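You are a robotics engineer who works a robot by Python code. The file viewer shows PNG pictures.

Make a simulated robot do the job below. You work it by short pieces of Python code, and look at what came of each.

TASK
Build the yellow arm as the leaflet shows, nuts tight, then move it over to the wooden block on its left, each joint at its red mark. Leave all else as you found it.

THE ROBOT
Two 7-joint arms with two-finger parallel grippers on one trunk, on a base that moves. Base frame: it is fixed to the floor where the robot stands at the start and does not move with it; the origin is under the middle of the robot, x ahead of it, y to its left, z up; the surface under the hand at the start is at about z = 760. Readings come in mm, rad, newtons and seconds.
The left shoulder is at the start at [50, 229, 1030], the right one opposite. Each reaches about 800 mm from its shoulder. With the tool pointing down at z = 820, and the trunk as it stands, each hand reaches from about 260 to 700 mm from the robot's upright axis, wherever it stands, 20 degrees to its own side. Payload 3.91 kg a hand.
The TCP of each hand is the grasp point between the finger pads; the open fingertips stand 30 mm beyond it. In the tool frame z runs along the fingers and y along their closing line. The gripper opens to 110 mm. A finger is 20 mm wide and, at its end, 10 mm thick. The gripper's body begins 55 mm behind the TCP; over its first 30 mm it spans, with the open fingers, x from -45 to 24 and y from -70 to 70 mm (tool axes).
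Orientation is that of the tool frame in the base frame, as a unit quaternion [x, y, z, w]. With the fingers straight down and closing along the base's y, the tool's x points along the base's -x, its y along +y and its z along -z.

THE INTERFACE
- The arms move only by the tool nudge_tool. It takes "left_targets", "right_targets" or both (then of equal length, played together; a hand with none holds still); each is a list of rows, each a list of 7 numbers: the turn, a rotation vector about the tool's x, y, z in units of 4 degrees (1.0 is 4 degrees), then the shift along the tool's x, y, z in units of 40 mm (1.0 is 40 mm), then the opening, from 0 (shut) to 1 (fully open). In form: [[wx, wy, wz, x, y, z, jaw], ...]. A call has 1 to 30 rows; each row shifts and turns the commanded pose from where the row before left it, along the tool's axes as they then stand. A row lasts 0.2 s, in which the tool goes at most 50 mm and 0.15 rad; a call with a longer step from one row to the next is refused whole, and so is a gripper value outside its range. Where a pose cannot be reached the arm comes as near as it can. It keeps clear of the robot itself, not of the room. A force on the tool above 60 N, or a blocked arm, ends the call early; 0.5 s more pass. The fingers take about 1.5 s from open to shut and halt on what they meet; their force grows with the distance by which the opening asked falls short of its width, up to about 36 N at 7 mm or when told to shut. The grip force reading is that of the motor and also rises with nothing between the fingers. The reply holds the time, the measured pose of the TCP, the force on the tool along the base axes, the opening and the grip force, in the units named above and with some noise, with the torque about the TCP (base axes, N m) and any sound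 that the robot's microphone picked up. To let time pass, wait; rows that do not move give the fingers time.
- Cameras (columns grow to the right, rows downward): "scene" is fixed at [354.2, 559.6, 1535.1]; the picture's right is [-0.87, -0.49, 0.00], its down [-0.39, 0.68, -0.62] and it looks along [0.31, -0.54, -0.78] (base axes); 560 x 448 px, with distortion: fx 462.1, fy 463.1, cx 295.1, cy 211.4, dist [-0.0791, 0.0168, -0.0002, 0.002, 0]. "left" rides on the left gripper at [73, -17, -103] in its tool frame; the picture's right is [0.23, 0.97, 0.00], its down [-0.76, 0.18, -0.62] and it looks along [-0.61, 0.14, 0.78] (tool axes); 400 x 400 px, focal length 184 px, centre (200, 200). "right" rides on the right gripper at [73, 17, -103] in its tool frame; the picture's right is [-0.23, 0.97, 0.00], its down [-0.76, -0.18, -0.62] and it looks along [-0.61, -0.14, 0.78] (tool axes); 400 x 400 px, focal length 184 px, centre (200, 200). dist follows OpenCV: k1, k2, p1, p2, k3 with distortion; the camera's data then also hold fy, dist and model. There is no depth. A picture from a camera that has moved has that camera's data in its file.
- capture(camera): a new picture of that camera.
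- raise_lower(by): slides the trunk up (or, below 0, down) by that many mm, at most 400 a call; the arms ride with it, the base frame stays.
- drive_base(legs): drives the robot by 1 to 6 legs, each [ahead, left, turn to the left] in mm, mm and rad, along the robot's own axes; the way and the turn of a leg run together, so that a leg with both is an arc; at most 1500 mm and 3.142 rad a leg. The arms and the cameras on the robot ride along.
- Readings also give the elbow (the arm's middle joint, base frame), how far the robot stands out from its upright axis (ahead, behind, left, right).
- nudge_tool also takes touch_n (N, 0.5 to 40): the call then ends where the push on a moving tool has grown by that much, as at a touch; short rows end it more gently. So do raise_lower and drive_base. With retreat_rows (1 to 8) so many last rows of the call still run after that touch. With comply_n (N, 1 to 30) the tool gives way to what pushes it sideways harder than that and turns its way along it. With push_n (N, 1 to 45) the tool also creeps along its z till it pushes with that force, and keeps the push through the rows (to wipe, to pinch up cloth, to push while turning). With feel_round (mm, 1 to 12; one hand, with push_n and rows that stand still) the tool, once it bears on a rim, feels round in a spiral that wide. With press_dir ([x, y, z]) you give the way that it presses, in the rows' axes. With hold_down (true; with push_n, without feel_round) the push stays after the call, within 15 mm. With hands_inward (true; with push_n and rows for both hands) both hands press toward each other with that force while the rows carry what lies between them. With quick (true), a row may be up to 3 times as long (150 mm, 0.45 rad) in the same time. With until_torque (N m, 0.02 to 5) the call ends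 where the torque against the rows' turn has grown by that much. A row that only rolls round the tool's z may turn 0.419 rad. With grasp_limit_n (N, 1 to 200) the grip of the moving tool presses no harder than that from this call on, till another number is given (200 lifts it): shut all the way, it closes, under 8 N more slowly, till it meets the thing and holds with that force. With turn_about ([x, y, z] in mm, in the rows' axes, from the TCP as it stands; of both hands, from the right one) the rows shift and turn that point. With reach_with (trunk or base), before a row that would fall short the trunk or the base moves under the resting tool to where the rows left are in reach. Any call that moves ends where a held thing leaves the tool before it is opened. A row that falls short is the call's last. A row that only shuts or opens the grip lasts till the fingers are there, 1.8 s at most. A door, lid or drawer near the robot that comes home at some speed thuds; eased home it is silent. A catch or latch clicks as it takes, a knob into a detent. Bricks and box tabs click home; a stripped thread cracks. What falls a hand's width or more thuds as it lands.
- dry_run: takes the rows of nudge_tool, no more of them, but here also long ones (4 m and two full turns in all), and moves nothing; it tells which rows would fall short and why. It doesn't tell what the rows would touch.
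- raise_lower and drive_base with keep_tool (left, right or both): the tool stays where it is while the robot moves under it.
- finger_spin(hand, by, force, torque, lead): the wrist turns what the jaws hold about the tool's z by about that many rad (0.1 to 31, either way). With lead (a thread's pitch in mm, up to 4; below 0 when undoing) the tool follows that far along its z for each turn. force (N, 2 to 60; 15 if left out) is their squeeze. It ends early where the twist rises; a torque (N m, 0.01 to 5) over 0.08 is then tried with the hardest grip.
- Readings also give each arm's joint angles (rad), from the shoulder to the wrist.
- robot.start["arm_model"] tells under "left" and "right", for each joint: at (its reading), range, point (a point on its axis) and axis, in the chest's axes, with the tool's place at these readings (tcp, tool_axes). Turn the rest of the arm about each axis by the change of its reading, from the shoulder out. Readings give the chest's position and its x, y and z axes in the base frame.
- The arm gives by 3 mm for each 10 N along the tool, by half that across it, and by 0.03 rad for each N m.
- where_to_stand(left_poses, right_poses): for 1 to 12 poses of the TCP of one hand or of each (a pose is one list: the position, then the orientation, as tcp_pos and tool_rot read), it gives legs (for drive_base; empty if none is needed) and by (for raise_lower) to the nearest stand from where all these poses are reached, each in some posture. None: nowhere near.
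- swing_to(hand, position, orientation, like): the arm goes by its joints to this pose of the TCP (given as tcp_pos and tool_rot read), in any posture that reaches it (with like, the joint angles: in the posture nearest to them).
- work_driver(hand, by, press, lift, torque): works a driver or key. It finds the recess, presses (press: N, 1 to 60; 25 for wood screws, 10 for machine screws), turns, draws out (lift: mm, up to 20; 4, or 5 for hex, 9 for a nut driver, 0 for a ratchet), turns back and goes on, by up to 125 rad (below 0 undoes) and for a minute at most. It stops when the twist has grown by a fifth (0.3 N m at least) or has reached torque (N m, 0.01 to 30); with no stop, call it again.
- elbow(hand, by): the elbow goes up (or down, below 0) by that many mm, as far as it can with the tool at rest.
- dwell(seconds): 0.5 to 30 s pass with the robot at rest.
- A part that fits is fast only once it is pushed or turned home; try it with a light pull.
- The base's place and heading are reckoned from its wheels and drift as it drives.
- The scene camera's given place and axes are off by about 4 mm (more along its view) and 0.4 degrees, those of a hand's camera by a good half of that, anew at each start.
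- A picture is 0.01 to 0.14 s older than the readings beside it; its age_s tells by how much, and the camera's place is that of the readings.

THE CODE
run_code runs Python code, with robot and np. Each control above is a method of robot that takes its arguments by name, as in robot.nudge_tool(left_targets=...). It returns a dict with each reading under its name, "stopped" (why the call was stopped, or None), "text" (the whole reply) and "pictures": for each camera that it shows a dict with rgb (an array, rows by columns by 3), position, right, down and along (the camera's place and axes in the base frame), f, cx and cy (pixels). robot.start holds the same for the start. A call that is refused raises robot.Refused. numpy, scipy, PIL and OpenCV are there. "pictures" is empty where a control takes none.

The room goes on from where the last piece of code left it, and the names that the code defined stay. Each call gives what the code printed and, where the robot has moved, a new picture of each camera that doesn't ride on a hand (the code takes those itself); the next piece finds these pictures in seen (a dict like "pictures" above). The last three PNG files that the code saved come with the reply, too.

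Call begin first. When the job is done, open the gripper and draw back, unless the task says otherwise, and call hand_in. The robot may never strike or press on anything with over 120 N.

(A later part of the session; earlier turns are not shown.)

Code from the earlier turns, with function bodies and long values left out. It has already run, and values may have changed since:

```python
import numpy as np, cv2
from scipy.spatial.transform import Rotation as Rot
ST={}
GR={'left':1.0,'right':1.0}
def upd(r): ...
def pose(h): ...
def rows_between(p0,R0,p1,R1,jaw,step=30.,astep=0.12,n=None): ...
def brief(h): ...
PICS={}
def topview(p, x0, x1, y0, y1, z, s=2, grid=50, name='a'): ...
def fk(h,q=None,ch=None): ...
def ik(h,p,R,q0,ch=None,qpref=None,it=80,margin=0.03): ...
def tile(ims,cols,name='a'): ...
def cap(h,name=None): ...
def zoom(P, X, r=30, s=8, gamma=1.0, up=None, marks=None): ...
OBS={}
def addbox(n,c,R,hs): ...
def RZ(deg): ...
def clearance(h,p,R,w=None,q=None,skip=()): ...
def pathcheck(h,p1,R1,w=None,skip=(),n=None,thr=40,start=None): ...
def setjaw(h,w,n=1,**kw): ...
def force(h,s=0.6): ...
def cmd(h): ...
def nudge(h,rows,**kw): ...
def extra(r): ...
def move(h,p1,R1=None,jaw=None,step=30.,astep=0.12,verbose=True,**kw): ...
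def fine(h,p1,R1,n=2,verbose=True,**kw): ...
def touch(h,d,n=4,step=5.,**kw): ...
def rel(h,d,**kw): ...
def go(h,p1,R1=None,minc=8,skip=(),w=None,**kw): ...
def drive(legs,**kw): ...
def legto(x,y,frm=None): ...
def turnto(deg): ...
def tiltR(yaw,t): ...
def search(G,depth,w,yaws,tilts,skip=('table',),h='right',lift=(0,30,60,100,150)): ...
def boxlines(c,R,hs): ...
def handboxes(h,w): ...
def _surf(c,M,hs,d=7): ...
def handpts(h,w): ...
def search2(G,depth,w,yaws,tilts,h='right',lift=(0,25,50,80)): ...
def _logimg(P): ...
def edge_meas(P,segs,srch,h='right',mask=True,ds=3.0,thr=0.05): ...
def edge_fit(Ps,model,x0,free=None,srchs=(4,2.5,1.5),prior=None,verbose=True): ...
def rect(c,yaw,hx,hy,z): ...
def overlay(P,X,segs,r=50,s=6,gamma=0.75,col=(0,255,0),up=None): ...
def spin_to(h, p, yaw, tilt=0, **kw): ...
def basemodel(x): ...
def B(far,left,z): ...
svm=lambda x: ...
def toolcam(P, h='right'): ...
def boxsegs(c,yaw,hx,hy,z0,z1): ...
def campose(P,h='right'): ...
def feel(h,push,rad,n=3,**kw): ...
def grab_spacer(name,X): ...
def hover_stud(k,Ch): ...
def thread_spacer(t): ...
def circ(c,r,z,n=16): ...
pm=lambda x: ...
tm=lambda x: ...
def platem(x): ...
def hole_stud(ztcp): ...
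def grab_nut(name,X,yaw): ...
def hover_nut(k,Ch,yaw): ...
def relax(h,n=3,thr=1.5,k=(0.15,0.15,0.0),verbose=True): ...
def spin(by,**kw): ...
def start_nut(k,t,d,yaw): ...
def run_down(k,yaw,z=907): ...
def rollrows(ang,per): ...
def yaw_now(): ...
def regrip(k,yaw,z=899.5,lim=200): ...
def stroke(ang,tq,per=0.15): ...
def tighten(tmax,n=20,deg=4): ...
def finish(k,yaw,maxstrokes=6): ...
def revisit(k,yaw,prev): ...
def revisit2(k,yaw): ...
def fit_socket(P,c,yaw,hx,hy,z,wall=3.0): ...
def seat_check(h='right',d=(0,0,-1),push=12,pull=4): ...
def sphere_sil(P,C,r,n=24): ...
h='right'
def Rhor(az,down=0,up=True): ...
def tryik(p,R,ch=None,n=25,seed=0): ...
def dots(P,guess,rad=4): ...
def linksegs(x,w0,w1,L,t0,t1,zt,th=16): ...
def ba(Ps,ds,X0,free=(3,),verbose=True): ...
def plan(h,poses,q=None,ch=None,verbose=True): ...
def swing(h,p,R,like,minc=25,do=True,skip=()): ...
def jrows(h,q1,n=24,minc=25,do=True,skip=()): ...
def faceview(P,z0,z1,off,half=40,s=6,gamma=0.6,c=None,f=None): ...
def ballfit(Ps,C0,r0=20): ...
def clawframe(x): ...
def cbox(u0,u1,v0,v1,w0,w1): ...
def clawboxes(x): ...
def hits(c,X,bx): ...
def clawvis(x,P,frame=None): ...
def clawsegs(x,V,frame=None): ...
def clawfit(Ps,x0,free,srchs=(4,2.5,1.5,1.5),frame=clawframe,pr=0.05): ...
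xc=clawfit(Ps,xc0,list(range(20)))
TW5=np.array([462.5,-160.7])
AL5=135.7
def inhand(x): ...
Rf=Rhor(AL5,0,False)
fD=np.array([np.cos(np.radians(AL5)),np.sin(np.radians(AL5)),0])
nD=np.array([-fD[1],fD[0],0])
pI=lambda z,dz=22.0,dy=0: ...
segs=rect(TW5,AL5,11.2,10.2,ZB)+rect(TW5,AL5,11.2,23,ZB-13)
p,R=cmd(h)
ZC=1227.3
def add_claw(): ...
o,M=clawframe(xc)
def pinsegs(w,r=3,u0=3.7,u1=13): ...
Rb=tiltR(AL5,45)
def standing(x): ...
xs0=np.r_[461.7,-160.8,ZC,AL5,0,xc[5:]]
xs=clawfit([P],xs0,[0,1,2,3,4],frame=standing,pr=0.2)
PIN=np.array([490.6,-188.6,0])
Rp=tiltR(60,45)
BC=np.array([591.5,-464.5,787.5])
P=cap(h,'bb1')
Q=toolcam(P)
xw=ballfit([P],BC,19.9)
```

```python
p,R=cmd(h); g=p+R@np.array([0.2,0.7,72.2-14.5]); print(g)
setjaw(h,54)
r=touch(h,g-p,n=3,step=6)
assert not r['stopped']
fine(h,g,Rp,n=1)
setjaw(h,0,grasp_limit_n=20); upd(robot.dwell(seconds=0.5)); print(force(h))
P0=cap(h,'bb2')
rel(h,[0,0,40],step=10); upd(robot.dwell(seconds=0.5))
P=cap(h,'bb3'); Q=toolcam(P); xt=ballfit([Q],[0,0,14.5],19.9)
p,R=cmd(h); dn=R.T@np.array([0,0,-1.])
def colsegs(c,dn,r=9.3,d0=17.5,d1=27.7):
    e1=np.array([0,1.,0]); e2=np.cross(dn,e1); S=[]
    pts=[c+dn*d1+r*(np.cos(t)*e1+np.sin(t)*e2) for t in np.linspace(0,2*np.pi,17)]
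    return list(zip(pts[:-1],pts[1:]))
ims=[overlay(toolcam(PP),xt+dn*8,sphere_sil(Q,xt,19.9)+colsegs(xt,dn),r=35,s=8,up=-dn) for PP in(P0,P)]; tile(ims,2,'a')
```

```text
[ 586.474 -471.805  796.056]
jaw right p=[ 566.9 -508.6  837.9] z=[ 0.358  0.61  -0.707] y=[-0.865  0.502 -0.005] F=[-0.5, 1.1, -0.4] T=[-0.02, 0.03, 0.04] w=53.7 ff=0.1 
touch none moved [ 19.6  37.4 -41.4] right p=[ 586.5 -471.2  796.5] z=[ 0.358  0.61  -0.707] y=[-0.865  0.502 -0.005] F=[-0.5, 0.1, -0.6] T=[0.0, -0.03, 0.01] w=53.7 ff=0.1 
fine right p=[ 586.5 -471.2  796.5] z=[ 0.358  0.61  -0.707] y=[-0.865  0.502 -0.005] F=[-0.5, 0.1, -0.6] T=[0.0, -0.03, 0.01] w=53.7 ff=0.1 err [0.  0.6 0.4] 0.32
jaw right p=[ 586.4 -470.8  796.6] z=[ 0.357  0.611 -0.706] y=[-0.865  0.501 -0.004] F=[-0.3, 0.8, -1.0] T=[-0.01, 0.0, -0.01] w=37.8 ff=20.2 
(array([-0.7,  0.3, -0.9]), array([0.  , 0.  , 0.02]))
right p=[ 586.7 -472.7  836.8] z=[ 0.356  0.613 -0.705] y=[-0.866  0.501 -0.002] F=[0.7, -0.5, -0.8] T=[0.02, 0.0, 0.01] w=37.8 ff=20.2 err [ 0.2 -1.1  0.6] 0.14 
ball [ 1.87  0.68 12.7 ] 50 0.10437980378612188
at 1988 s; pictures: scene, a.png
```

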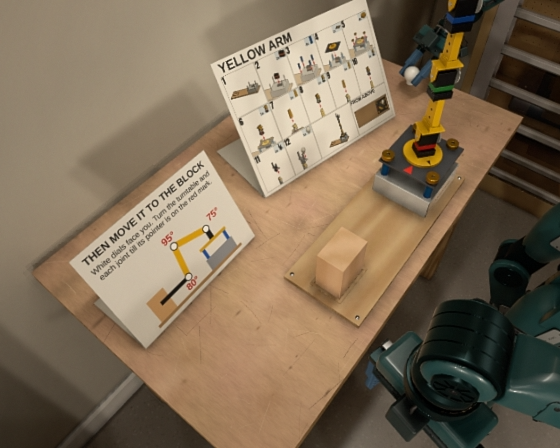

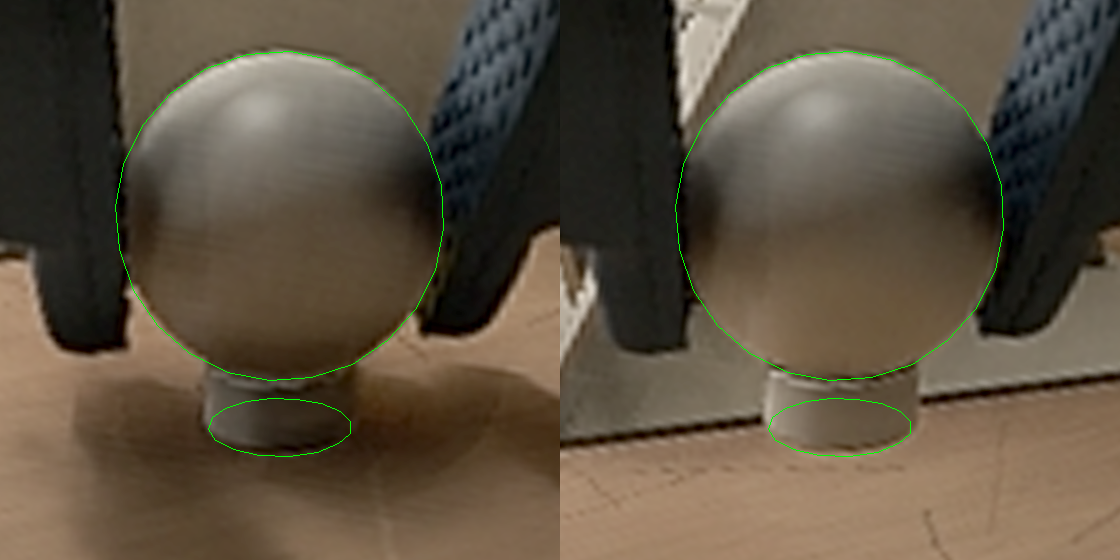

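```python
del OBS['ball']
go(h,[575,-450,950],Rp,step=25); go(h,[560,-380,1150],tiltR(100,45),step=25); print(ST['right_joint angles'])
pB=lambda z,df=8.7,dy=0: np.r_[PIN[:2],z]-fD*df+Rb[:,1]*dy
go(h,pB(1305,60),Rb,step=25); print(ST['right_joint angles'])
go(h,pB(1295),Rb,step=12,minc=5); fine(h,pB(1283),Rb,n=3); upd(robot.dwell(seconds=0.5))
P=cap(h,'bb4'); Q=toolcam(P); xt=ballfit([Q],xt,19.9)
xs=clawfit([P],xs0,[0,1,2,3],frame=standing,pr=0.2); xw=ballfit([P],pose(h)[0]+Rb@xt,19.9)
pin=xs[:3]-fD*39.8; print('ball-pin f,n,z',(xw-pin)@fD,(xw-pin)@nD,(xw-pin)[2])
tile([zoom(P,np.r_[PIN[:2],1245],r=30,s=9,gamma=0.7)[0],overlay(P,np.r_[PIN[:2],1245],clawsegs(xs,clawvis(xs,P,standing(xs)),standing(xs)),r=30,s=9,gamma=0.7)],2,'a')
```

```text
right p=[ 574.  -450.6  949.3] z=[ 0.355  0.612 -0.707] y=[-0.866  0.5   -0.001] F=[0.4, -0.2, 0.3] T=[-0.01, 0.01, -0.01] w=37.8 ff=20.1 err [-1.  -0.6 -0.7] 0.08 
right p=[ 560.9 -377.9 1149.2] z=[-0.123  0.695 -0.708] y=[-0.985 -0.172  0.002] F=[0.7, -0.9, 0.4] T=[0.01, -0.01, -0.03] w=37.8 ff=20.6 err [ 0.9  2.1 -0.8] 0.19 
[1.932, 1.004, -2.03, 1.571, -0.593, 1.229, 1.71]
right p=[ 533.3 -231.6 1306. ] z=[-0.509  0.496 -0.703] y=[-0.699 -0.715  0.001] F=[0.2, 0.3, -0.4] T=[0.0, 0.04, -0.01] w=37.8 ff=20.1 err [-0.2 -1.1  1. ] 0.32 
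[2.044, 0.473, -1.808, 1.227, -0.375, 1.707, 1.623]
right p=[ 498.  -192.9 1295.7] z=[-0.509  0.497 -0.703] y=[-0.7   -0.714  0.002] F=[0.7, 0.7, -0.1] T=[0.0, 0.0, 0.02] w=37.8 ff=20.0 err [1.2 1.8 0.7] 0.37 
   near {'cbody': (21, 'finger', np.float64(1.0)), 'cbar': (13, 'finger', np.float64(1.0)), 'cp1': (31, 'finger', np.float64(1.0)), 'cp2': (32, 'finger', np.float64(1.0)), 'cbr': (35, 'finger', np.float64(1.0)), 'cpin': (26, 'finger', np.float64(1.0))}
fine right p=[ 497.6 -193.4 1282.1] z=[-0.508  0.491 -0.707] y=[-0.698 -0.716  0.005] F=[-0.7, 0.0, -0.3] T=[0.03, 0.0, -0.05] w=37.8 ff=20.6 err [ 0.8  1.3 -0.9] 0.29
ball [ 1.65  0.59 12.8 ] 49 0.0871080168198084
[ 462.5 -161.9 1226.4  136.7    0.    38.9   32.5   24.5   90.6   10.5   24.8   13.9   13.3   15.    53.7   41.6   12.5   17.2   48.     3.7] [] 198 0.31
ball [ 492.35 -189.22 1272.67] 50 0.10475098299150609
ball-pin f,n,z -0.6684041890039857 -1.2871196009971657 46.3004145280961
at 1998 s; pictures: scene, a.png
```

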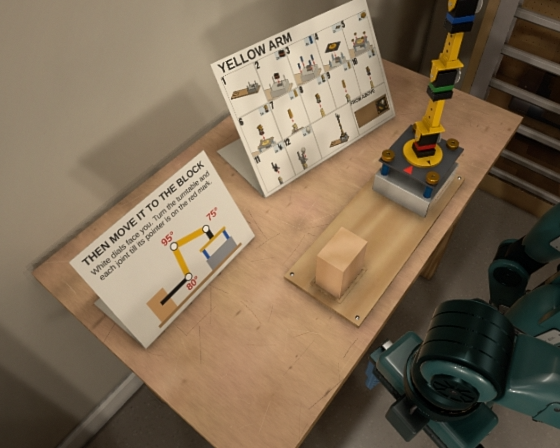

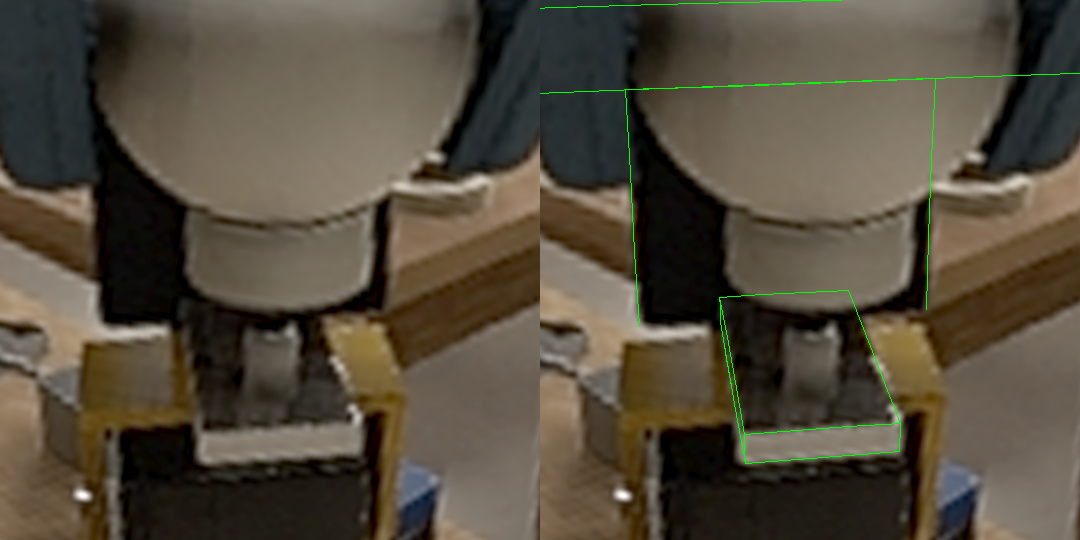

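```python
fine(h,pB(1281,8.2,1.0),Rb,n=2)
r=touch(h,[0,0,-17],n=3,step=0.6); print(force(h))
P=cap(h,'bb5'); zoom(P,np.r_[PIN[:2],1240],r=35,s=10,gamma=0.7)[0].save('a.png')
```

```text
fine right p=[ 495.9 -194.  1280.8] z=[-0.508  0.491 -0.708] y=[-0.698 -0.716  0.005] F=[-0.5, -0.4, 0.9] T=[0.01, -0.01, -0.01] w=37.8 ff=20.2 err [ 0.1  1.  -0.2] 0.28
touch stopped in row 27 (right hand): the force on the tool change moved [  0.2  -0.7 -13.8] right p=[ 496.1 -194.7 1267. ] z=[-0.506  0.495 -0.707] y=[-0.701 -0.714  0.002] F=[0.0, -0.9, 0.7] T=[0.08, 0.04, 0.03] w=37.8 ff=20.0 heard: snap
(array([0.4, 0.4, 0.3]), array([0.09, 0.  , 0.  ]))
at 2004 s; pictures: scene, a.png
```

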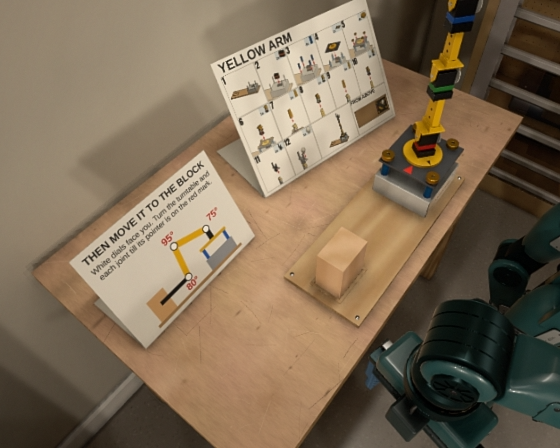

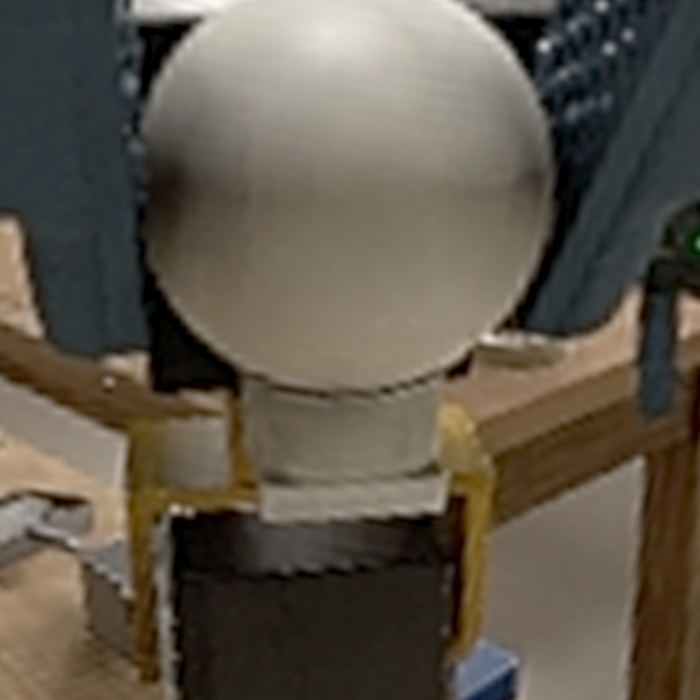

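```python
seat_check(h,d=(0,0,-1),push=5,pull=3)
setjaw(h,45); setjaw(h,60)
p,R=cmd(h); move(h,p-Rb[:,2]*60,Rb,step=12); upd(robot.dwell(seconds=0.5))
addbox('ball',np.r_[PIN[:2],1256],RZ(AL5),[20,20,23])
P=cap(h,'bb6'); xw=ballfit([P],[*PIN[:2],1258],19.9); zoom(P,np.r_[PIN[:2],1240],r=70,s=6,gamma=0.7)[0].save('a.png')
```

```text
touch stopped in row 6 (right hand): the force on the tool changed moved [-0.3 -0.5 -0.5] right p=[ 495.8 -195.2 1266.5] z=[-0.504  0.496 -0.707] y=[-0.701 -0.713 -0.   ] F=[0.9, 0.8, -0.7] T=[0.14, -0.04, -0.02] w=37.8 ff=19.7 
touch stopped in row 4 (right hand): the force on the tool changed moved [-0.2  0.2  0.6] right p=[ 495.6 -195.  1267.1] z=[-0.501  0.495 -0.71 ] y=[-0.701 -0.713 -0.002] F=[2.1, 1.0, -1.7] T=[0.04, -0.11, 0.0] w=37.8 ff=20.7 
pushed 0.5 pull held
relax [0.8 0.5 0.5] [ 0.1  -0.12  0.01] [ 495.6 -194.9 1267.1]
jaw right p=[ 495.6 -195.  1267.1] z=[-0.501  0.495 -0.71 ] y=[-0.701 -0.713 -0.002] F=[-0.5, 0.0, -0.2] T=[0.01, -0.01, 0.01] w=44.9 ff=0.0 
jaw right p=[ 495.6 -194.9 1267.1] z=[-0.501  0.495 -0.71 ] y=[-0.703 -0.711 -0.001] F=[-0.2, 0.2, -1.7] T=[0.0, -0.04, 0.02] w=59.6 ff=0.0 
right p=[ 526.  -225.5 1310.4] z=[-0.513  0.493 -0.703] y=[-0.696 -0.718  0.004] F=[-0.5, -0.6, -0.5] T=[0.02, 0.01, 0.0] w=59.6 ff=0.1 err [ 0.  -1.   0.9] 0.47 
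ball [ 491.69 -190.   1256.62] 50 0.1145695879113795
at 2012 s; pictures: scene, a.png
```

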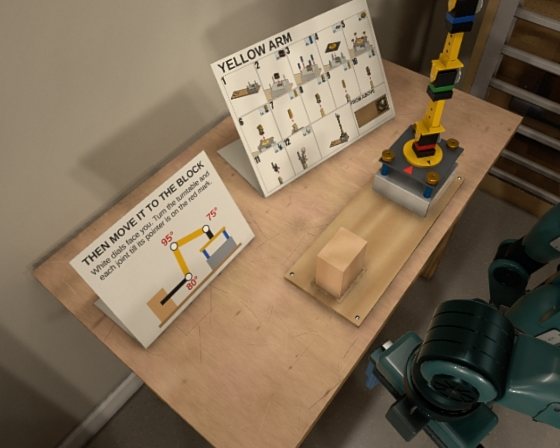

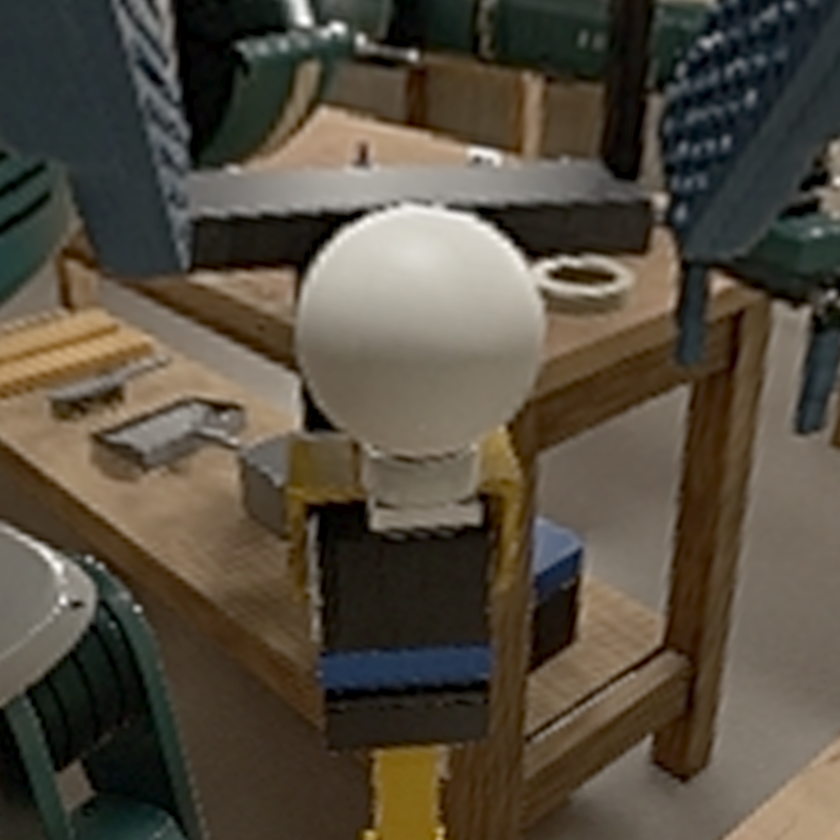

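```python
go(h,np.r_[PIN[:2],1320]-fD*110,Rb)
ims=[topview(PICS[n],400,525,-222,-97,868,s=5,grid=20,name=None) for n in('tw1','tw2')]
tile(ims,2,'a')
S=robot.capture(camera='scene')['pictures']['scene']
zoom(S,[499,100,815],r=110,s=4)[0].save('b.png')
topview(PICS['ba6'],420,580,40,200,772,s=5,grid=20,name='c')
```

```text
right p=[ 570.5 -265.  1319.9] z=[-0.514  0.492 -0.703] y=[-0.693 -0.721  0.002] F=[0.0, 0.4, 0.6] T=[0.0, -0.02, -0.02] w=59.6 ff=0.0 err [ 1.2  0.4 -0.1] 0.58
at 2013 s; pictures: scene, a.png, b.png, c.png
```

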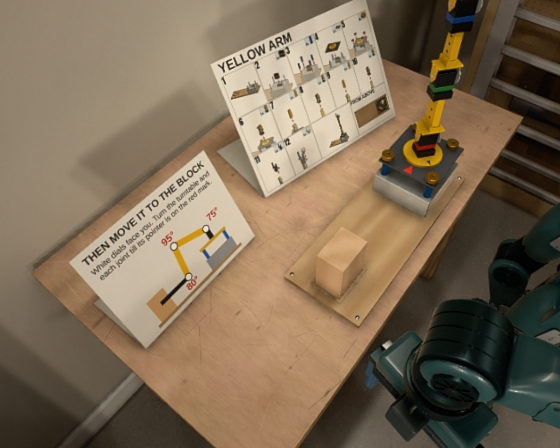

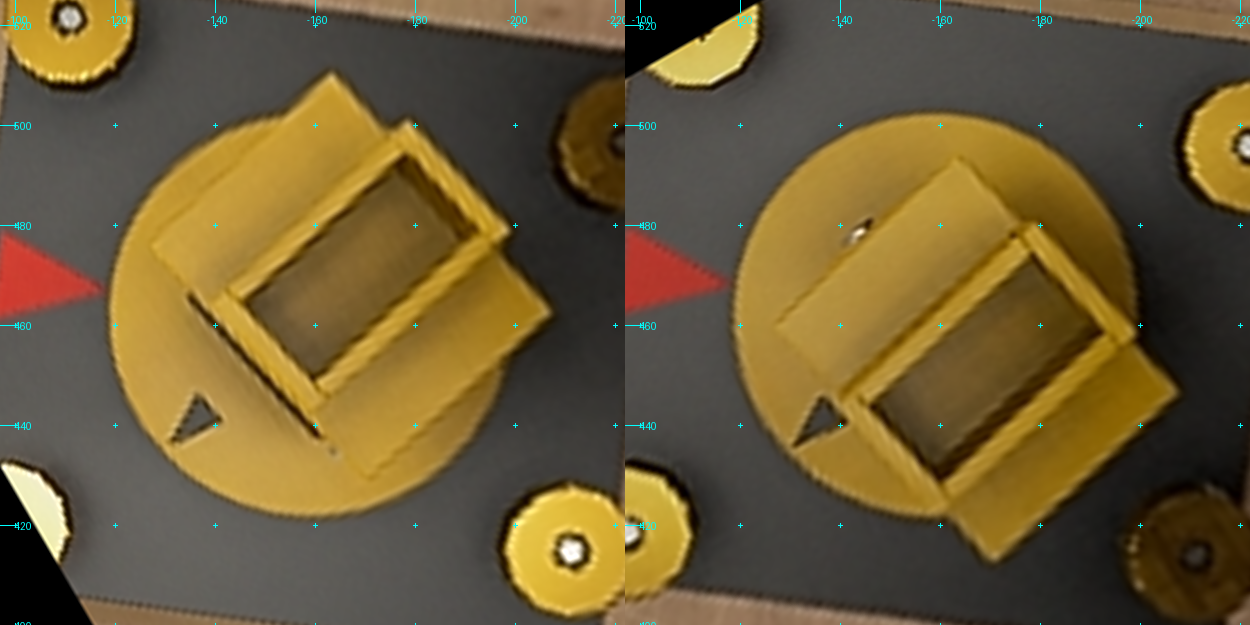

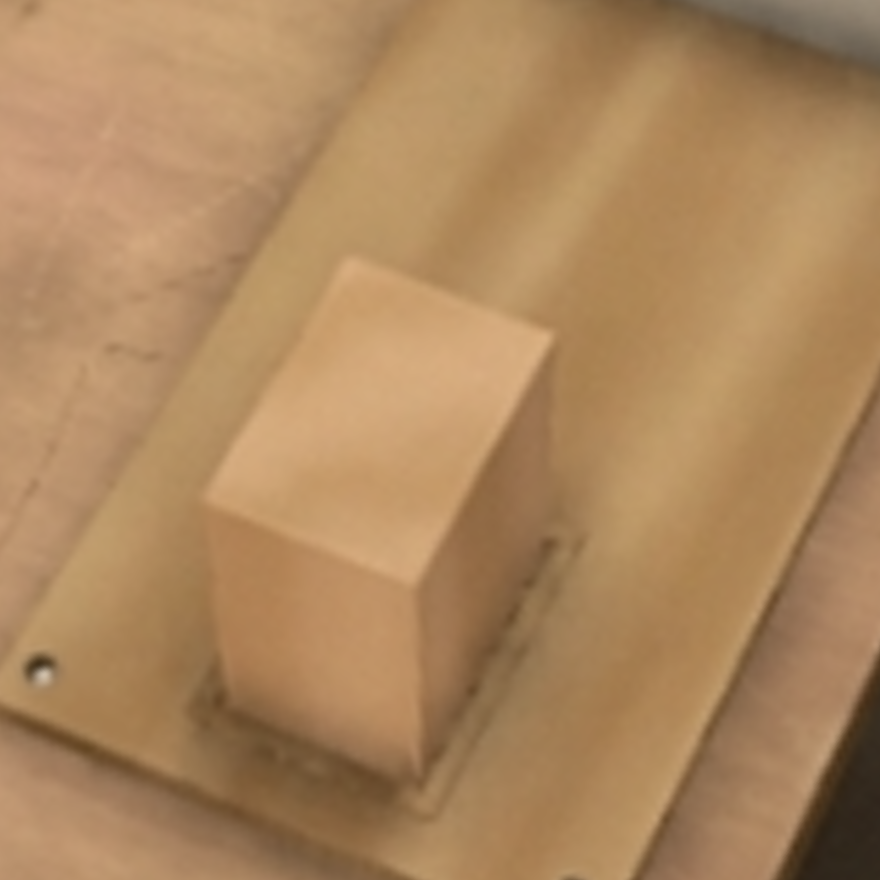

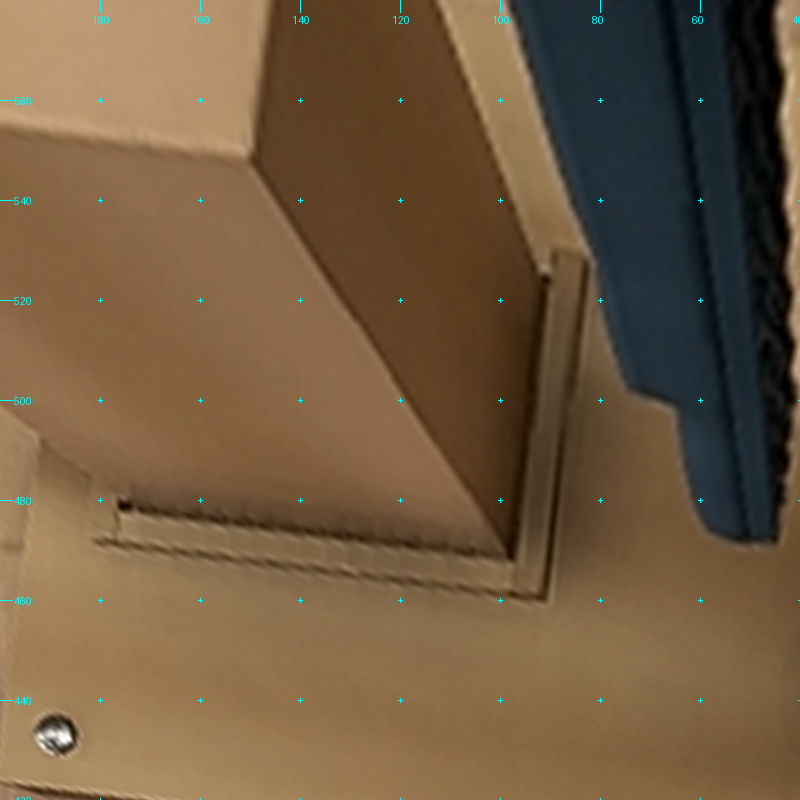

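```python
addbox('block',[501.4,132,815],RZ(-7.4),[29,39,48])
AX=np.array([462.2,-160.5])
Rt=Rhor(AL5,0,False)
go(h,[560,-290,1200],Rt); go(h,np.r_[AX,985]-fD*90,Rt); print(ST['right_joint angles'],ST['right_elbow'])
setjaw(h,40); fine(h,np.r_[AX,985]-fD*60,Rt,n=3); upd(robot.dwell(seconds=0.5))
P=cap(h,'tt1'); Tz=np.r_[AX,985]
segs=[(np.r_[AX,954]-fD*16+s*nD*7.2,np.r_[AX,1013]-fD*13+s*nD*7.2) for s in(1,-1)]+rect(AX,AL5,18.2,23,941)
overlay(P,np.r_[AX,970],segs,r=50,s=8,gamma=0.7).save('a.png')
def arcposes(p,R,c,axis,ang,n):
    out=[]
    for t in np.linspace(0,1,n+1)[1:]:
        Rr=Rot.from_rotvec(np.array(axis,float)*np.radians(ang)*t).as_matrix(); out.append((c+Rr@(p-c),Rr@R))
    return out
def arccheck(h,p,R,c,axis,ang,skip=(),n=12,q=None,w=None,ch=None):
    q=np.array(ST[h+'_joint angles']) if q is None else q; q,_,_=ik(h,p,R,q,ch); best={}; worst=0; qs=[q]
    for pp,RR in arcposes(p,R,c,axis,ang,n):
        q,e,ea=ik(h,pp,RR,q,ch,it=25,margin=0.0); worst=max(worst,e+300*ea); qs.append(q)
        for k,v in clearance(h,pp,RR,w,q if ch is None else None,skip).items():
            if k not in best or v[0]<best[k][0]: best[k]=v
    print('q',np.round(qs[0],2),np.round(qs[n//2],2),np.round(q,2),'err',round(worst,1),{k:v for k,v in best.items() if v[0]<50}); return q
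arccheck(h,np.r_[AX,985]-fD*10,Rt,np.r_[AX,0],[0,0,1],-53.2,skip=('wlink',),w=15)
```

```text
right p=[ 562.6 -290.3 1198.6] z=[-0.718  0.696 -0.002] y=[-0.696 -0.718 -0.002] F=[0.6, 0.0, 0.8] T=[-0.03, 0.0, -0.03] w=59.6 ff=0.0 err [ 2.6 -0.3 -1.4] 0.25 
Traceback (most recent call last):
  File "code211", line 4, in <module>
    go(h,[560,-290,1200],Rt); go(h,np.r_[AX,985]-fD*90,Rt); print(ST['right_joint angles'],ST['right_elbow'])
                              ~~^^^^^^^^^^^^^^^^^^^^^^^^^^
RuntimeError: too close {'leaf1': (5, 'wrist', np.float64(1.0))}
at 2014 s; pictures: scene
```

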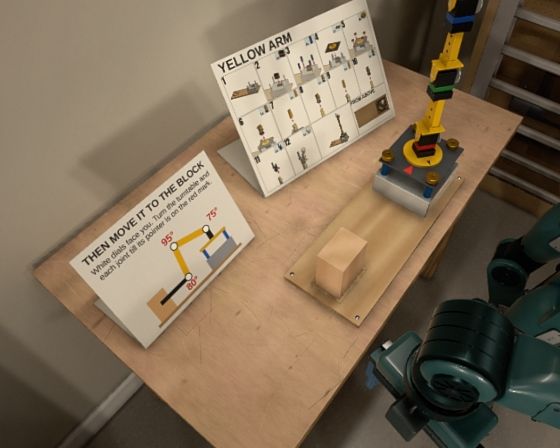

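```python
go(h,np.r_[AX,1120]-fD*90,Rt); print(ST['right_joint angles'],ST['right_elbow'])
setjaw(h,40); fine(h,np.r_[AX,1120]-fD*60,Rt,n=3); upd(robot.dwell(seconds=0.5))
P=cap(h,'tt1')
segs=[(np.r_[AX,1095]-fD*12+s*nD*7.2,np.r_[AX,1145]-fD*10.5+s*nD*7.2) for s in(1,-1)]+rect(AX,AL5,13.2,23,1081)
overlay(P,np.r_[AX,1110],segs,r=50,s=8,gamma=0.7).save('a.png')
def arcposes(p,R,c,axis,ang,n):
    out=[]
    for t in np.linspace(0,1,n+1)[1:]:
        Rr=Rot.from_rotvec(np.array(axis,float)*np.radians(ang)*t).as_matrix(); out.append((c+Rr@(p-c),Rr@R))
    return out
def arccheck(h,p,R,c,axis,ang,skip=(),n=12,q=None,w=None,ch=None):
    q=np.array(ST[h+'_joint angles']) if q is None else q; q,_,_=ik(h,p,R,q,ch); best={}; worst=0; qs=[q]
    for pp,RR in arcposes(p,R,c,axis,ang,n):
        q,e,ea=ik(h,pp,RR,q,ch,it=25,margin=0.0); worst=max(worst,e+300*ea); qs.append(q)
        for k,v in clearance(h,pp,RR,w,q if ch is None else None,skip).items():
            if k not in best or v[0]<best[k][0]: best[k]=v
    print('q',np.round(qs[0],2),np.round(qs[n//2],2),np.round(q,2),'err',round(worst,1),{k:v for k,v in best.items() if v[0]<50}); return q
arccheck(h,np.r_[AX,1120]-fD*12,Rt,np.r_[AX,0],[0,0,1],-53.2,skip=('nlink',),w=15)
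```

```text
right p=[ 528.1 -225.  1120.6] z=[-0.719  0.695 -0.004] y=[-0.695 -0.719 -0.002] F=[-0.2, 0.7, 0.1] T=[0.0, -0.03, 0.03] w=59.6 ff=0.0 err [ 1.5 -1.6  0.6] 0.37 
[1.415, 0.468, -1.785, 1.086, -0.047, 1.728, 1.248] [421.3, -508.4, 1215.2]
jaw right p=[ 528.1 -224.9 1120.5] z=[-0.719  0.695 -0.004] y=[-0.695 -0.719 -0.002] F=[-0.1, -0.7, -0.1] T=[-0.01, -0.01, -0.01] w=39.8 ff=0.1 
fine right p=[ 504.8 -201.9 1120.1] z=[-0.72   0.694 -0.006] y=[-0.694 -0.72  -0.004] F=[-0.7, 0.0, 0.2] T=[-0.02, -0.02, -0.01] w=39.8 ff=0.1 err [-0.3  0.5  0.1] 0.54
q [ 1.41  0.5  -1.78  1.39 -0.05  1.44  1.26] [ 1.36  0.78 -1.75  1.79  0.02  0.88  1.2 ] [ 1.1   0.96 -1.55  2.14  0.17  0.27  0.96] err 0.0 {'green': (16, 'finger'), 'blue': (14, 'finger')}
at 2018 s; pictures: scene, a.png
```

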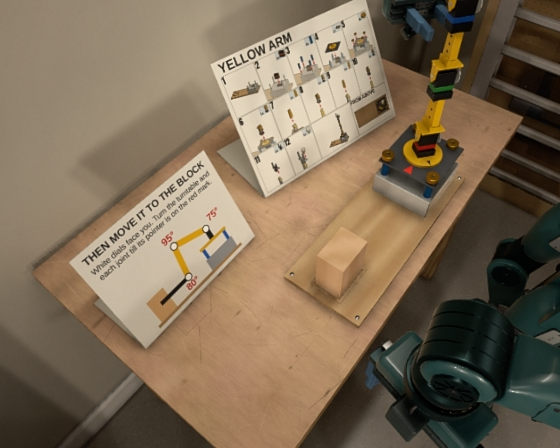

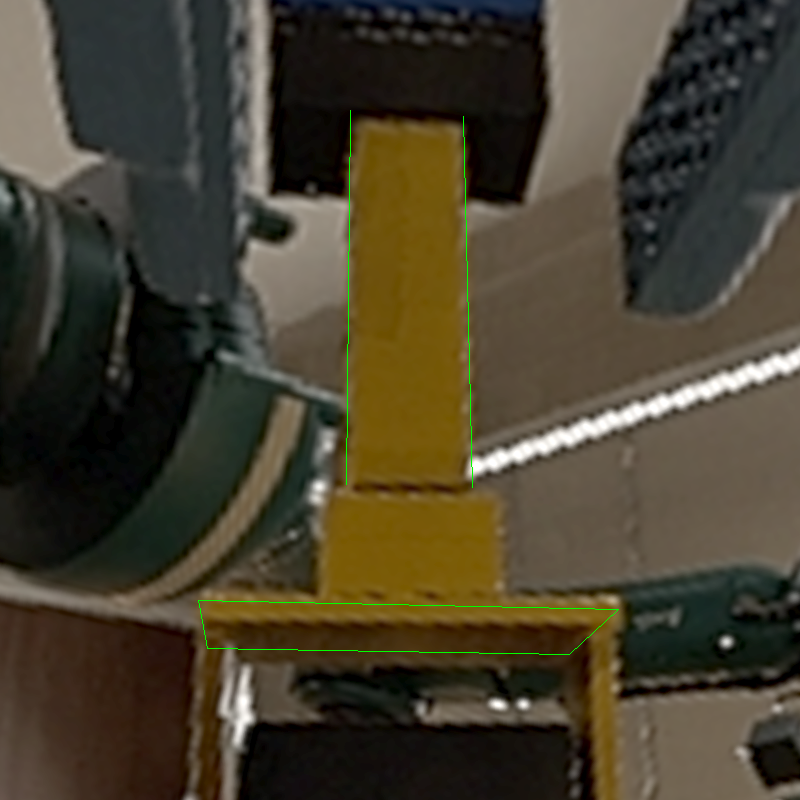

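```python
def arc(h,c,axis,ang,per=2.0,n_touch=15,**kw):
    p,R=cmd(h); n=int(min(30,max(1,np.ceil(abs(ang)/per)))); rows=[]
    for pp,RR in arcposes(p,R,np.array(c,float),axis,ang,n):
        rows+=rows_between(p,R,pp,RR,GR[h],n=1); p,R=pp,RR
    if n_touch: kw['touch_n']=n_touch
    r=nudge(h,rows,**kw); print('arc',ang,(r['stopped'] or 'ok')[:70],brief(h),extra(r)); return r
g=np.r_[AX,1120]-fD*12
r=touch(h,g-cmd(h)[0],n=3,step=6); assert not r['stopped']
fine(h,g,Rt,n=1); setjaw(h,0,grasp_limit_n=25); print(force(h))
r=arc(h,np.r_[AX,0],[0,0,1],-20); print(force(h))
S=robot.capture(camera='scene')['pictures']['scene']; topview(S,400,525,-222,-97,868,s=5,grid=20,name='a')
```

```text
touch none moved [-35.8  36.1   1.3] right p=[ 469.2 -165.9 1121.3] z=[-0.718  0.696 -0.006] y=[-0.696 -0.718 -0.004] F=[0.5, -0.6, 0.4] T=[-0.01, -0.01, 0.02] w=39.8 ff=0.0 
fine right p=[ 469.9 -170.6 1118.3] z=[-0.716  0.698  0.002] y=[-0.698 -0.716  0.002] F=[-0.2, -0.3, 0.0] T=[0.0, -0.03, 0.03] w=39.8 ff=0.2 err [-0.9 -1.7 -1.7] 0.18
jaw right p=[ 470.3 -170.3 1118.4] z=[-0.712  0.702  0.001] y=[-0.702 -0.712  0.002] F=[-0.6, -0.1, 0.3] T=[-0.02, 0.01, -0.07] w=13.3 ff=22.3 
(array([0.6, 0.4, 1.1]), array([-0.03, -0.03, -0.01]))
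arc -20 ok right p=[ 467.7 -170.7 1118.2] z=[-0.439  0.899 -0.001] y=[-0.899 -0.439  0.004] F=[-1.7, -0.7, -0.5] T=[-0.03, -0.03, 0.14] w=13.2 ff=22.5 
(array([-2.5, -1.8, -1. ]), array([0.03, 0.03, 0.13]))
at 2027 s; pictures: scene, a.png
```

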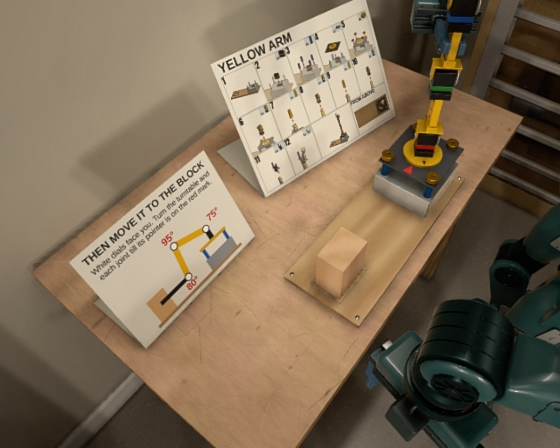

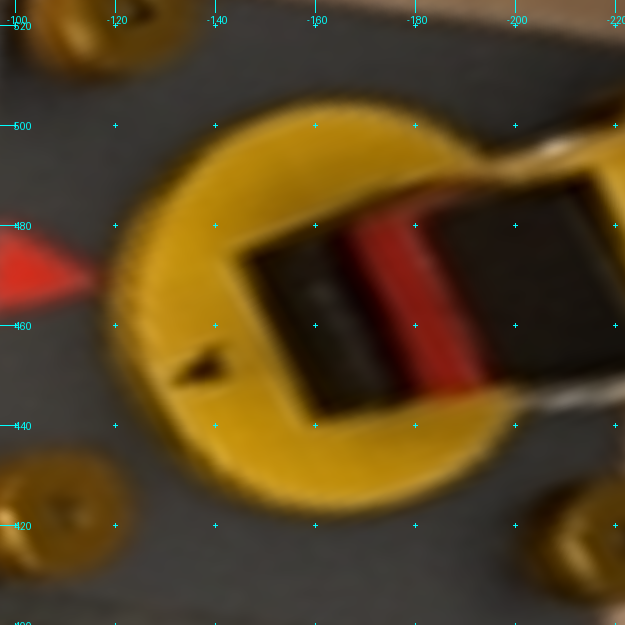

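```python
r=arc(h,np.r_[AX,0],[0,0,1],-17); print(force(h))
r=arc(h,np.r_[AX,0],[0,0,1],-16.5); print(force(h))
R=pose(h)[1]; print(np.degrees(np.arctan2(R[1,2],R[0,2])),ST['right_joint angles'])
S=robot.capture(camera='scene')['pictures']['scene']; topview(S,400,525,-202,-77,870,s=5,grid=20,name='a')
```

```text
arc -17 ok right p=[ 463.6 -172.8 1119.3] z=[-0.152  0.988 -0.002] y=[-0.988 -0.152  0.004] F=[-1.7, -1.4, -1.5] T=[-0.02, -0.02, 0.13] w=13.2 ff=22.4 
(array([-1.3, -0.1, -0.3]), array([-0.02,  0.02,  0.1 ]))
arc -16.5 ok right p=[ 460.3 -171.8 1118. ] z=[ 0.132  0.991 -0.004] y=[-0.991  0.132  0.004] F=[-1.3, 0.9, -2.8] T=[0.05, -0.06, 0.14] w=13.2 ff=21.8 
(array([-0.7,  0.8, -4.4]), array([ 0.01, -0.02,  0.11]))
82.2577431284998 [1.068, 0.96, -1.531, 2.136, 0.141, 0.269, 0.969]
at 2033 s; pictures: scene, a.png
```

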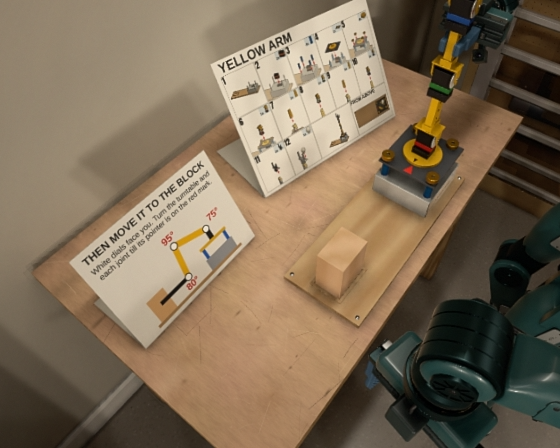

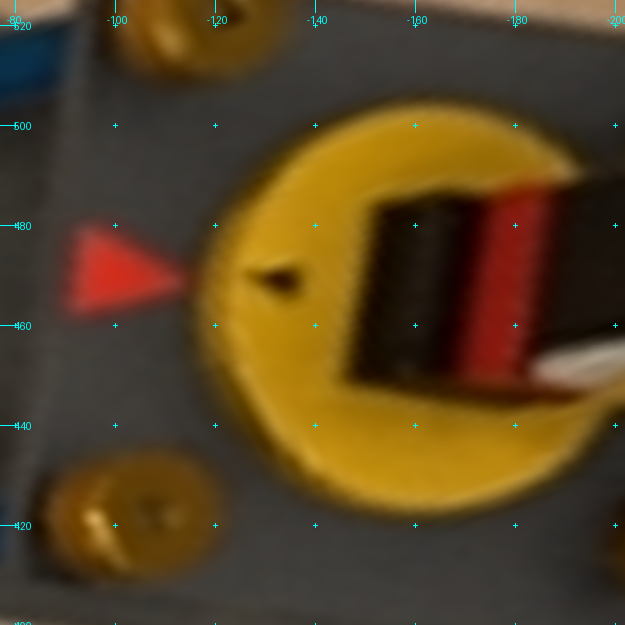

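```python
setjaw(h,22); setjaw(h,50)
p,R=cmd(h); move(h,p-R[:,2]*75,R,step=12)
FA=82.5; fD=np.array([np.cos(np.radians(FA)),np.sin(np.radians(FA)),0]); nD=np.array([-fD[1],fD[0],0])
HZ=[920.5,1059.5,1191.5]
def toy(th,FA_=None):
    # obstacle boxes of the toy arm for joint angles th (deg, forward positive)
    a=np.radians(FA if FA_ is None else FA_); f=np.array([np.cos(a),np.sin(a),0]); n=np.array([-f[1],f[0],0]); up=np.array([0,0,1.])
    def fr(t): t=np.radians(t); return np.stack([f*np.cos(t)-up*np.sin(t),n,f*np.sin(t)+up*np.cos(t)],1)
    H0=np.r_[AX,HZ[0]]; M0=fr(0); M1=fr(th[0]); H1=H0+M1[:,2]*(HZ[1]-HZ[0]); M2=fr(th[0]+th[1]); H2=H1+M2[:,2]*(HZ[2]-HZ[1]); M3=fr(sum(th))
    for k in('tower','wlink','green','nlink','blue','cbody','cbar','cp1','cp2','cbr','cpin','ball'): OBS.pop(k,None)
    def ab(nm,H,M,c,hs): addbox(nm,H+M@np.array(c,float),M,hs)
    ab('tower',H0,M0,[0,0,-14],[18,24,32]); ab('redtop',H0,M1,[0,0,10],[18,24,24]); ab('wlink',H0,M1,[0,0,63],[16,7.5,30])
    ab('green',H1,M1,[0,0,-14],[18,24,32]); ab('greentop',H1,M2,[0,0,10],[13,24,24]); ab('nlink',H1,M2,[0,0,60],[12,7.5,26])
    ab('blue',H2,M2,[0,0,-14],[18,24,32]); ab('bluetop',H2,M3,[0,0,10],[11,24,24]); ab('cbody',H2,M3,[0,0,52],[12,19,16]); ab('cbar',H2,M3,[0,0,73.5],[12,45,5.5])
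    ab('cp1',H2,M3,[0,41.6,106],[7,3,27]); ab('cp2',H2,M3,[0,-41.6,106],[7,3,27]); ab('cbr',H2,M3,[-30,0,38],[18,9,2.5]); ab('ball',H2,M3,[-40,0,66],[20,20,22])
    return (H0,H1,H2),(M1,M2,M3)
toy([0,0,0])
ims=[]
for n in('bt3','nt1','gt4'):
    P=dict(PICS[n]); ims.append(topview(P,-1100,500,-1000,700,0,s=0.33,grid=200,name=None))
tile(ims,3,'a')
print(ST['left_elbow'],brief('left'),ST['chest position'])
```

```text
jaw right p=[ 458.5 -172.3 1116.5] z=[ 0.137  0.991 -0.005] y=[-0.991  0.137  0.003] F=[0.2, -0.1, 0.5] T=[0.03, 0.02, 0.0] w=22.3 ff=0.1 
jaw right p=[ 458.5 -172.3 1116.4] z=[ 0.136  0.991 -0.004] y=[-0.991  0.136  0.004] F=[1.2, 0.2, 0.3] T=[0.02, 0.01, -0.02] w=50.5 ff=0.1 
right p=[ 449.8 -246.4 1120.2] z=[ 0.136  0.991 -0.004] y=[-0.991  0.136  0.004] F=[0.3, -0.6, 0.0] T=[0.02, -0.03, 0.02] w=50.5 ff=0.1 err [-0.7  0.3  0.6] 0.26 
[5.6, 344.1, 1218.1] left p=[ 303.9  379.6 1009.3] z=[ 0.001  0.003 -1.   ] y=[-0.924  0.382  0.001] F=[0.3, -0.1, -0.2] T=[-0.01, 0.02, 0.01] w=109.9 ff=0.0 [89.8, -159.8, 1268.5]
at 2037 s; pictures: scene, a.png
```

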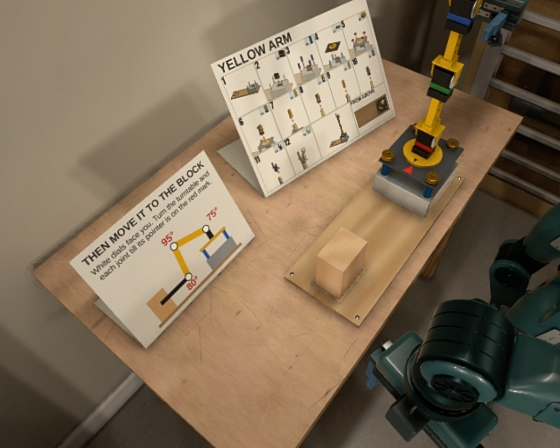

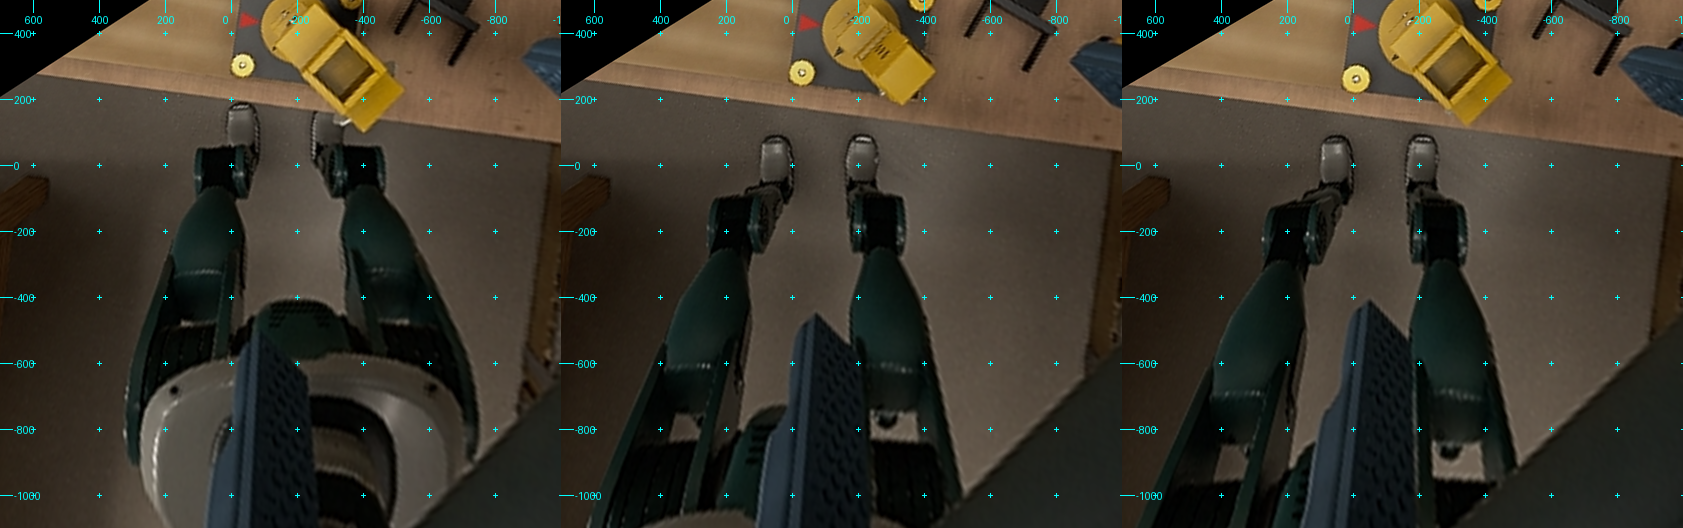

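```python
pl,Rl=cmd('left'); go('left',[330,220,1030],Rl); print(ST['left_elbow'])
drive([[-230,0,0]]); drive([legto(-140,-45)])
print(brief(h),ST['right_joint angles'],ST['chest position']); print(brief('left'),ST['left_elbow'],{k:v for k,v in clearance('left',*pose('left'),q=ST['left_joint angles']).items() if v[0]<250})
Rd=Rhor(FA-90,0,False)
(H0,H1,H2),_=toy([0,0,0])
for nm,pp,c0,ang in(('wrist',np.r_[AX,1265]+nD*55,H2,-80),('elbow',np.r_[AX,1121]+nD*22,H1,95),('shoulder',np.r_[AX,985]+nD*22,H0,75)):
    for q0 in([1.3,0.9,-1.5,1.9,0.1,-1.3,1.2],):
        q,e,ea=ik(h,pp,Rd,np.array(q0)); print(nm,np.round(q,2),round(e,1),np.round(fk(h,q)[2][3]))
        arccheck(h,pp,Rd,c0,nD,ang,q=q,w=25,skip=tuple(OBS.keys()-{'table','base','plate','block','studNL','studNR','leaf1','leaf2'}))
print(Rot.from_rotvec(nD*0.1).apply([0,0,1])@fD)
```

```text
left p=[ 327.3  219.1 1030.5] z=[ 0.001  0.006 -1.   ] y=[-0.924  0.382  0.001] F=[-0.2, 0.4, -0.1] T=[0.01, 0.01, 0.03] w=109.9 ff=0.2 err [-2.7 -0.9  0.5] 0.16 
[69.8, 370.5, 1233.4]
drive None [-143.2, -162.1, 0.007] [406.0, 295.0, 597.0, 573.0] 
drive None [-138.1, -43.1, 0.006] [407.0, 295.0, 597.0, 573.0] 
right p=[ 222.3 -130.5 1119.7] z=[ 0.135  0.991 -0.005] y=[-0.991  0.135  0.005] F=[0.5, -0.3, 0.3] T=[-0.02, 0.0, 0.01] w=50.5 ff=0.0 [1.08, 1.206, -1.552, 2.169, 0.117, 0.48, 1.002] [-138.9, -44.7, 1264.8]
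left p=[  99.1  335.2 1031. ] z=[ 0.001  0.003 -1.   ] y=[-0.925  0.38   0.001] F=[-0.4, -0.2, 0.1] T=[0.07, 0.0, 0.0] w=109.9 ff=0.0 [-162.5, 481.8, 1230.8] {'bench': (143, 'finger'), 'bottle': (149, 'upper')}
wrist [ 1.4   0.58 -1.39  2.1  -0.09 -1.64  1.42] 0.0 [ 181. -424. 1222.]
q [ 1.4   0.58 -1.39  2.1  -0.09 -1.64  1.42] [ 1.16  0.7  -1.18  2.19 -0.19 -1.53  2.  ] [ 0.87  0.74 -1.01  2.2  -0.33 -1.4   2.64] err 0.0 {}
elbow [ 1.13  0.56 -1.53  1.87 -0.42 -1.46  1.64] 0.0 [ 162. -418. 1150.]
q [ 1.13  0.56 -1.53  1.87 -0.42 -1.46  1.64] [ 1.29  0.39 -1.77  1.74 -0.32 -1.55  0.99] [ 1.39  0.25 -2.04  1.6  -0.21 -1.59  0.41] err 0.0 {}
shoulder [ 0.91  0.46 -1.62  1.56 -0.68 -1.36  1.9 ] 0.0 [ 140. -392. 1089.]
q [ 0.91  0.46 -1.62  1.56 -0.68 -1.36  1.9 ] [ 1.    0.32 -1.77  1.43 -0.58 -1.43  1.33] [ 1.04  0.18 -1.94  1.25 -0.49 -1.45  0.83] err 0.0 {'plate': (16, 'body'), 'studNL': (14, 'body')}
0.09983341664682815
at 2043 s; pictures: scene
```

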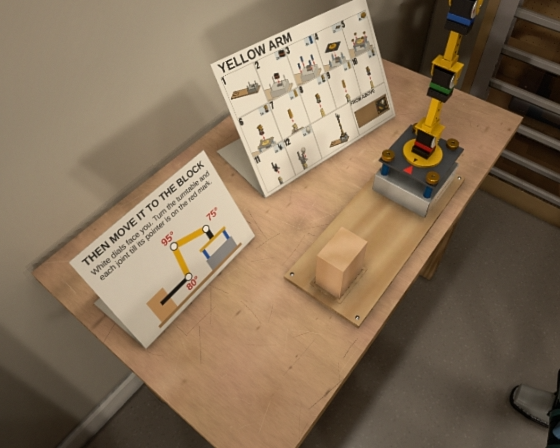

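```python
q1,e,ea=ik(h,np.array([360,-300,1130.]),Rhor(0,0,False),np.array([1.1,0.9,-1.55,2.1,0,-1.2,1.2])); print(q1,e)
jrows(h,q1,n=26,do=True)
setjaw(h,110)
def dialview(name,H,Rm=None,D=95,up=48):
    # hand level, camera on the lower side, the dial in front of the camera
    Rm=Rd if Rm is None else Rm
    p=H+nD*(25+D-103+50)-Rm[:,0]*up-Rm[:,1]*10
    go(h,p,Rm,verbose=False); upd(robot.dwell(seconds=0.5)); P=cap(h,name); print(name,brief(h)); return P
ims=[]
for nm,H in(('dG',H1),('dB',H2),('dR',H0)):
    if nm=='dR': go(h,cmd(h)[0]+nD*20,Rd,verbose=False)
    P=dialview(nm,H,D=105,up=50 if nm!='dR' else 65); ims.append(faceview(P,H[2]-40,H[2]+40,21,half=35,s=7,c=AX,gamma=0.7))
tile(ims,3,'a'); print(ST['right_joint angles'])
```

```text
[ 0.944  1.202 -1.411  2.279 -0.537 -1.114  1.768] 1.3570248766582601e-08
end [ 360. -300. 1130.] [ 1. -0.  0.] {'greentop': (72, 'finger', np.float64(0.54)), 'green': (69, 'finger', np.float64(0.58))}
every row is in reach
None right p=[ 360.9 -299.6 1131. ] z=[1.    0.006 0.003] y=[-0.006  1.     0.003] F=[0.4, -0.4, 0.5] T=[0.0, -0.02, -0.02] w=50.5 ff=0.0 [0.459, 1.11, -0.855, 2.283, -0.522, -0.998, 1.55] 
jaw right p=[ 361.  -299.6 1130.8] z=[1.    0.003 0.003] y=[-0.003  1.     0.003] F=[-0.7, -0.6, 0.1] T=[-0.01, -0.01, 0.0] w=110.1 ff=0.1 
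dG right p=[ 383. -158. 1108.] z=[ 0.991 -0.133  0.001] y=[0.133 0.991 0.   ] F=[-1.2, 0.1, -0.3] T=[-0.01, 0.03, 0.03] w=110.1 ff=0.0
dB right p=[ 384.2 -163.3 1242.6] z=[ 0.991 -0.133  0.004] y=[0.133 0.991 0.   ] F=[-0.1, 0.7, -0.3] T=[0.05, 0.01, 0.02] w=110.1 ff=0.0
dR right p=[ 385.8 -159.4  985.5] z=[ 0.991 -0.131 -0.007] y=[0.131 0.991 0.004] F=[-0.5, 0.2, 0.3] T=[0.02, 0.01, 0.0] w=110.1 ff=0.0
[0.483, 0.475, -1.173, 1.759, -0.955, -1.241, 1.616]
at 2057 s; pictures: scene, a.png
```

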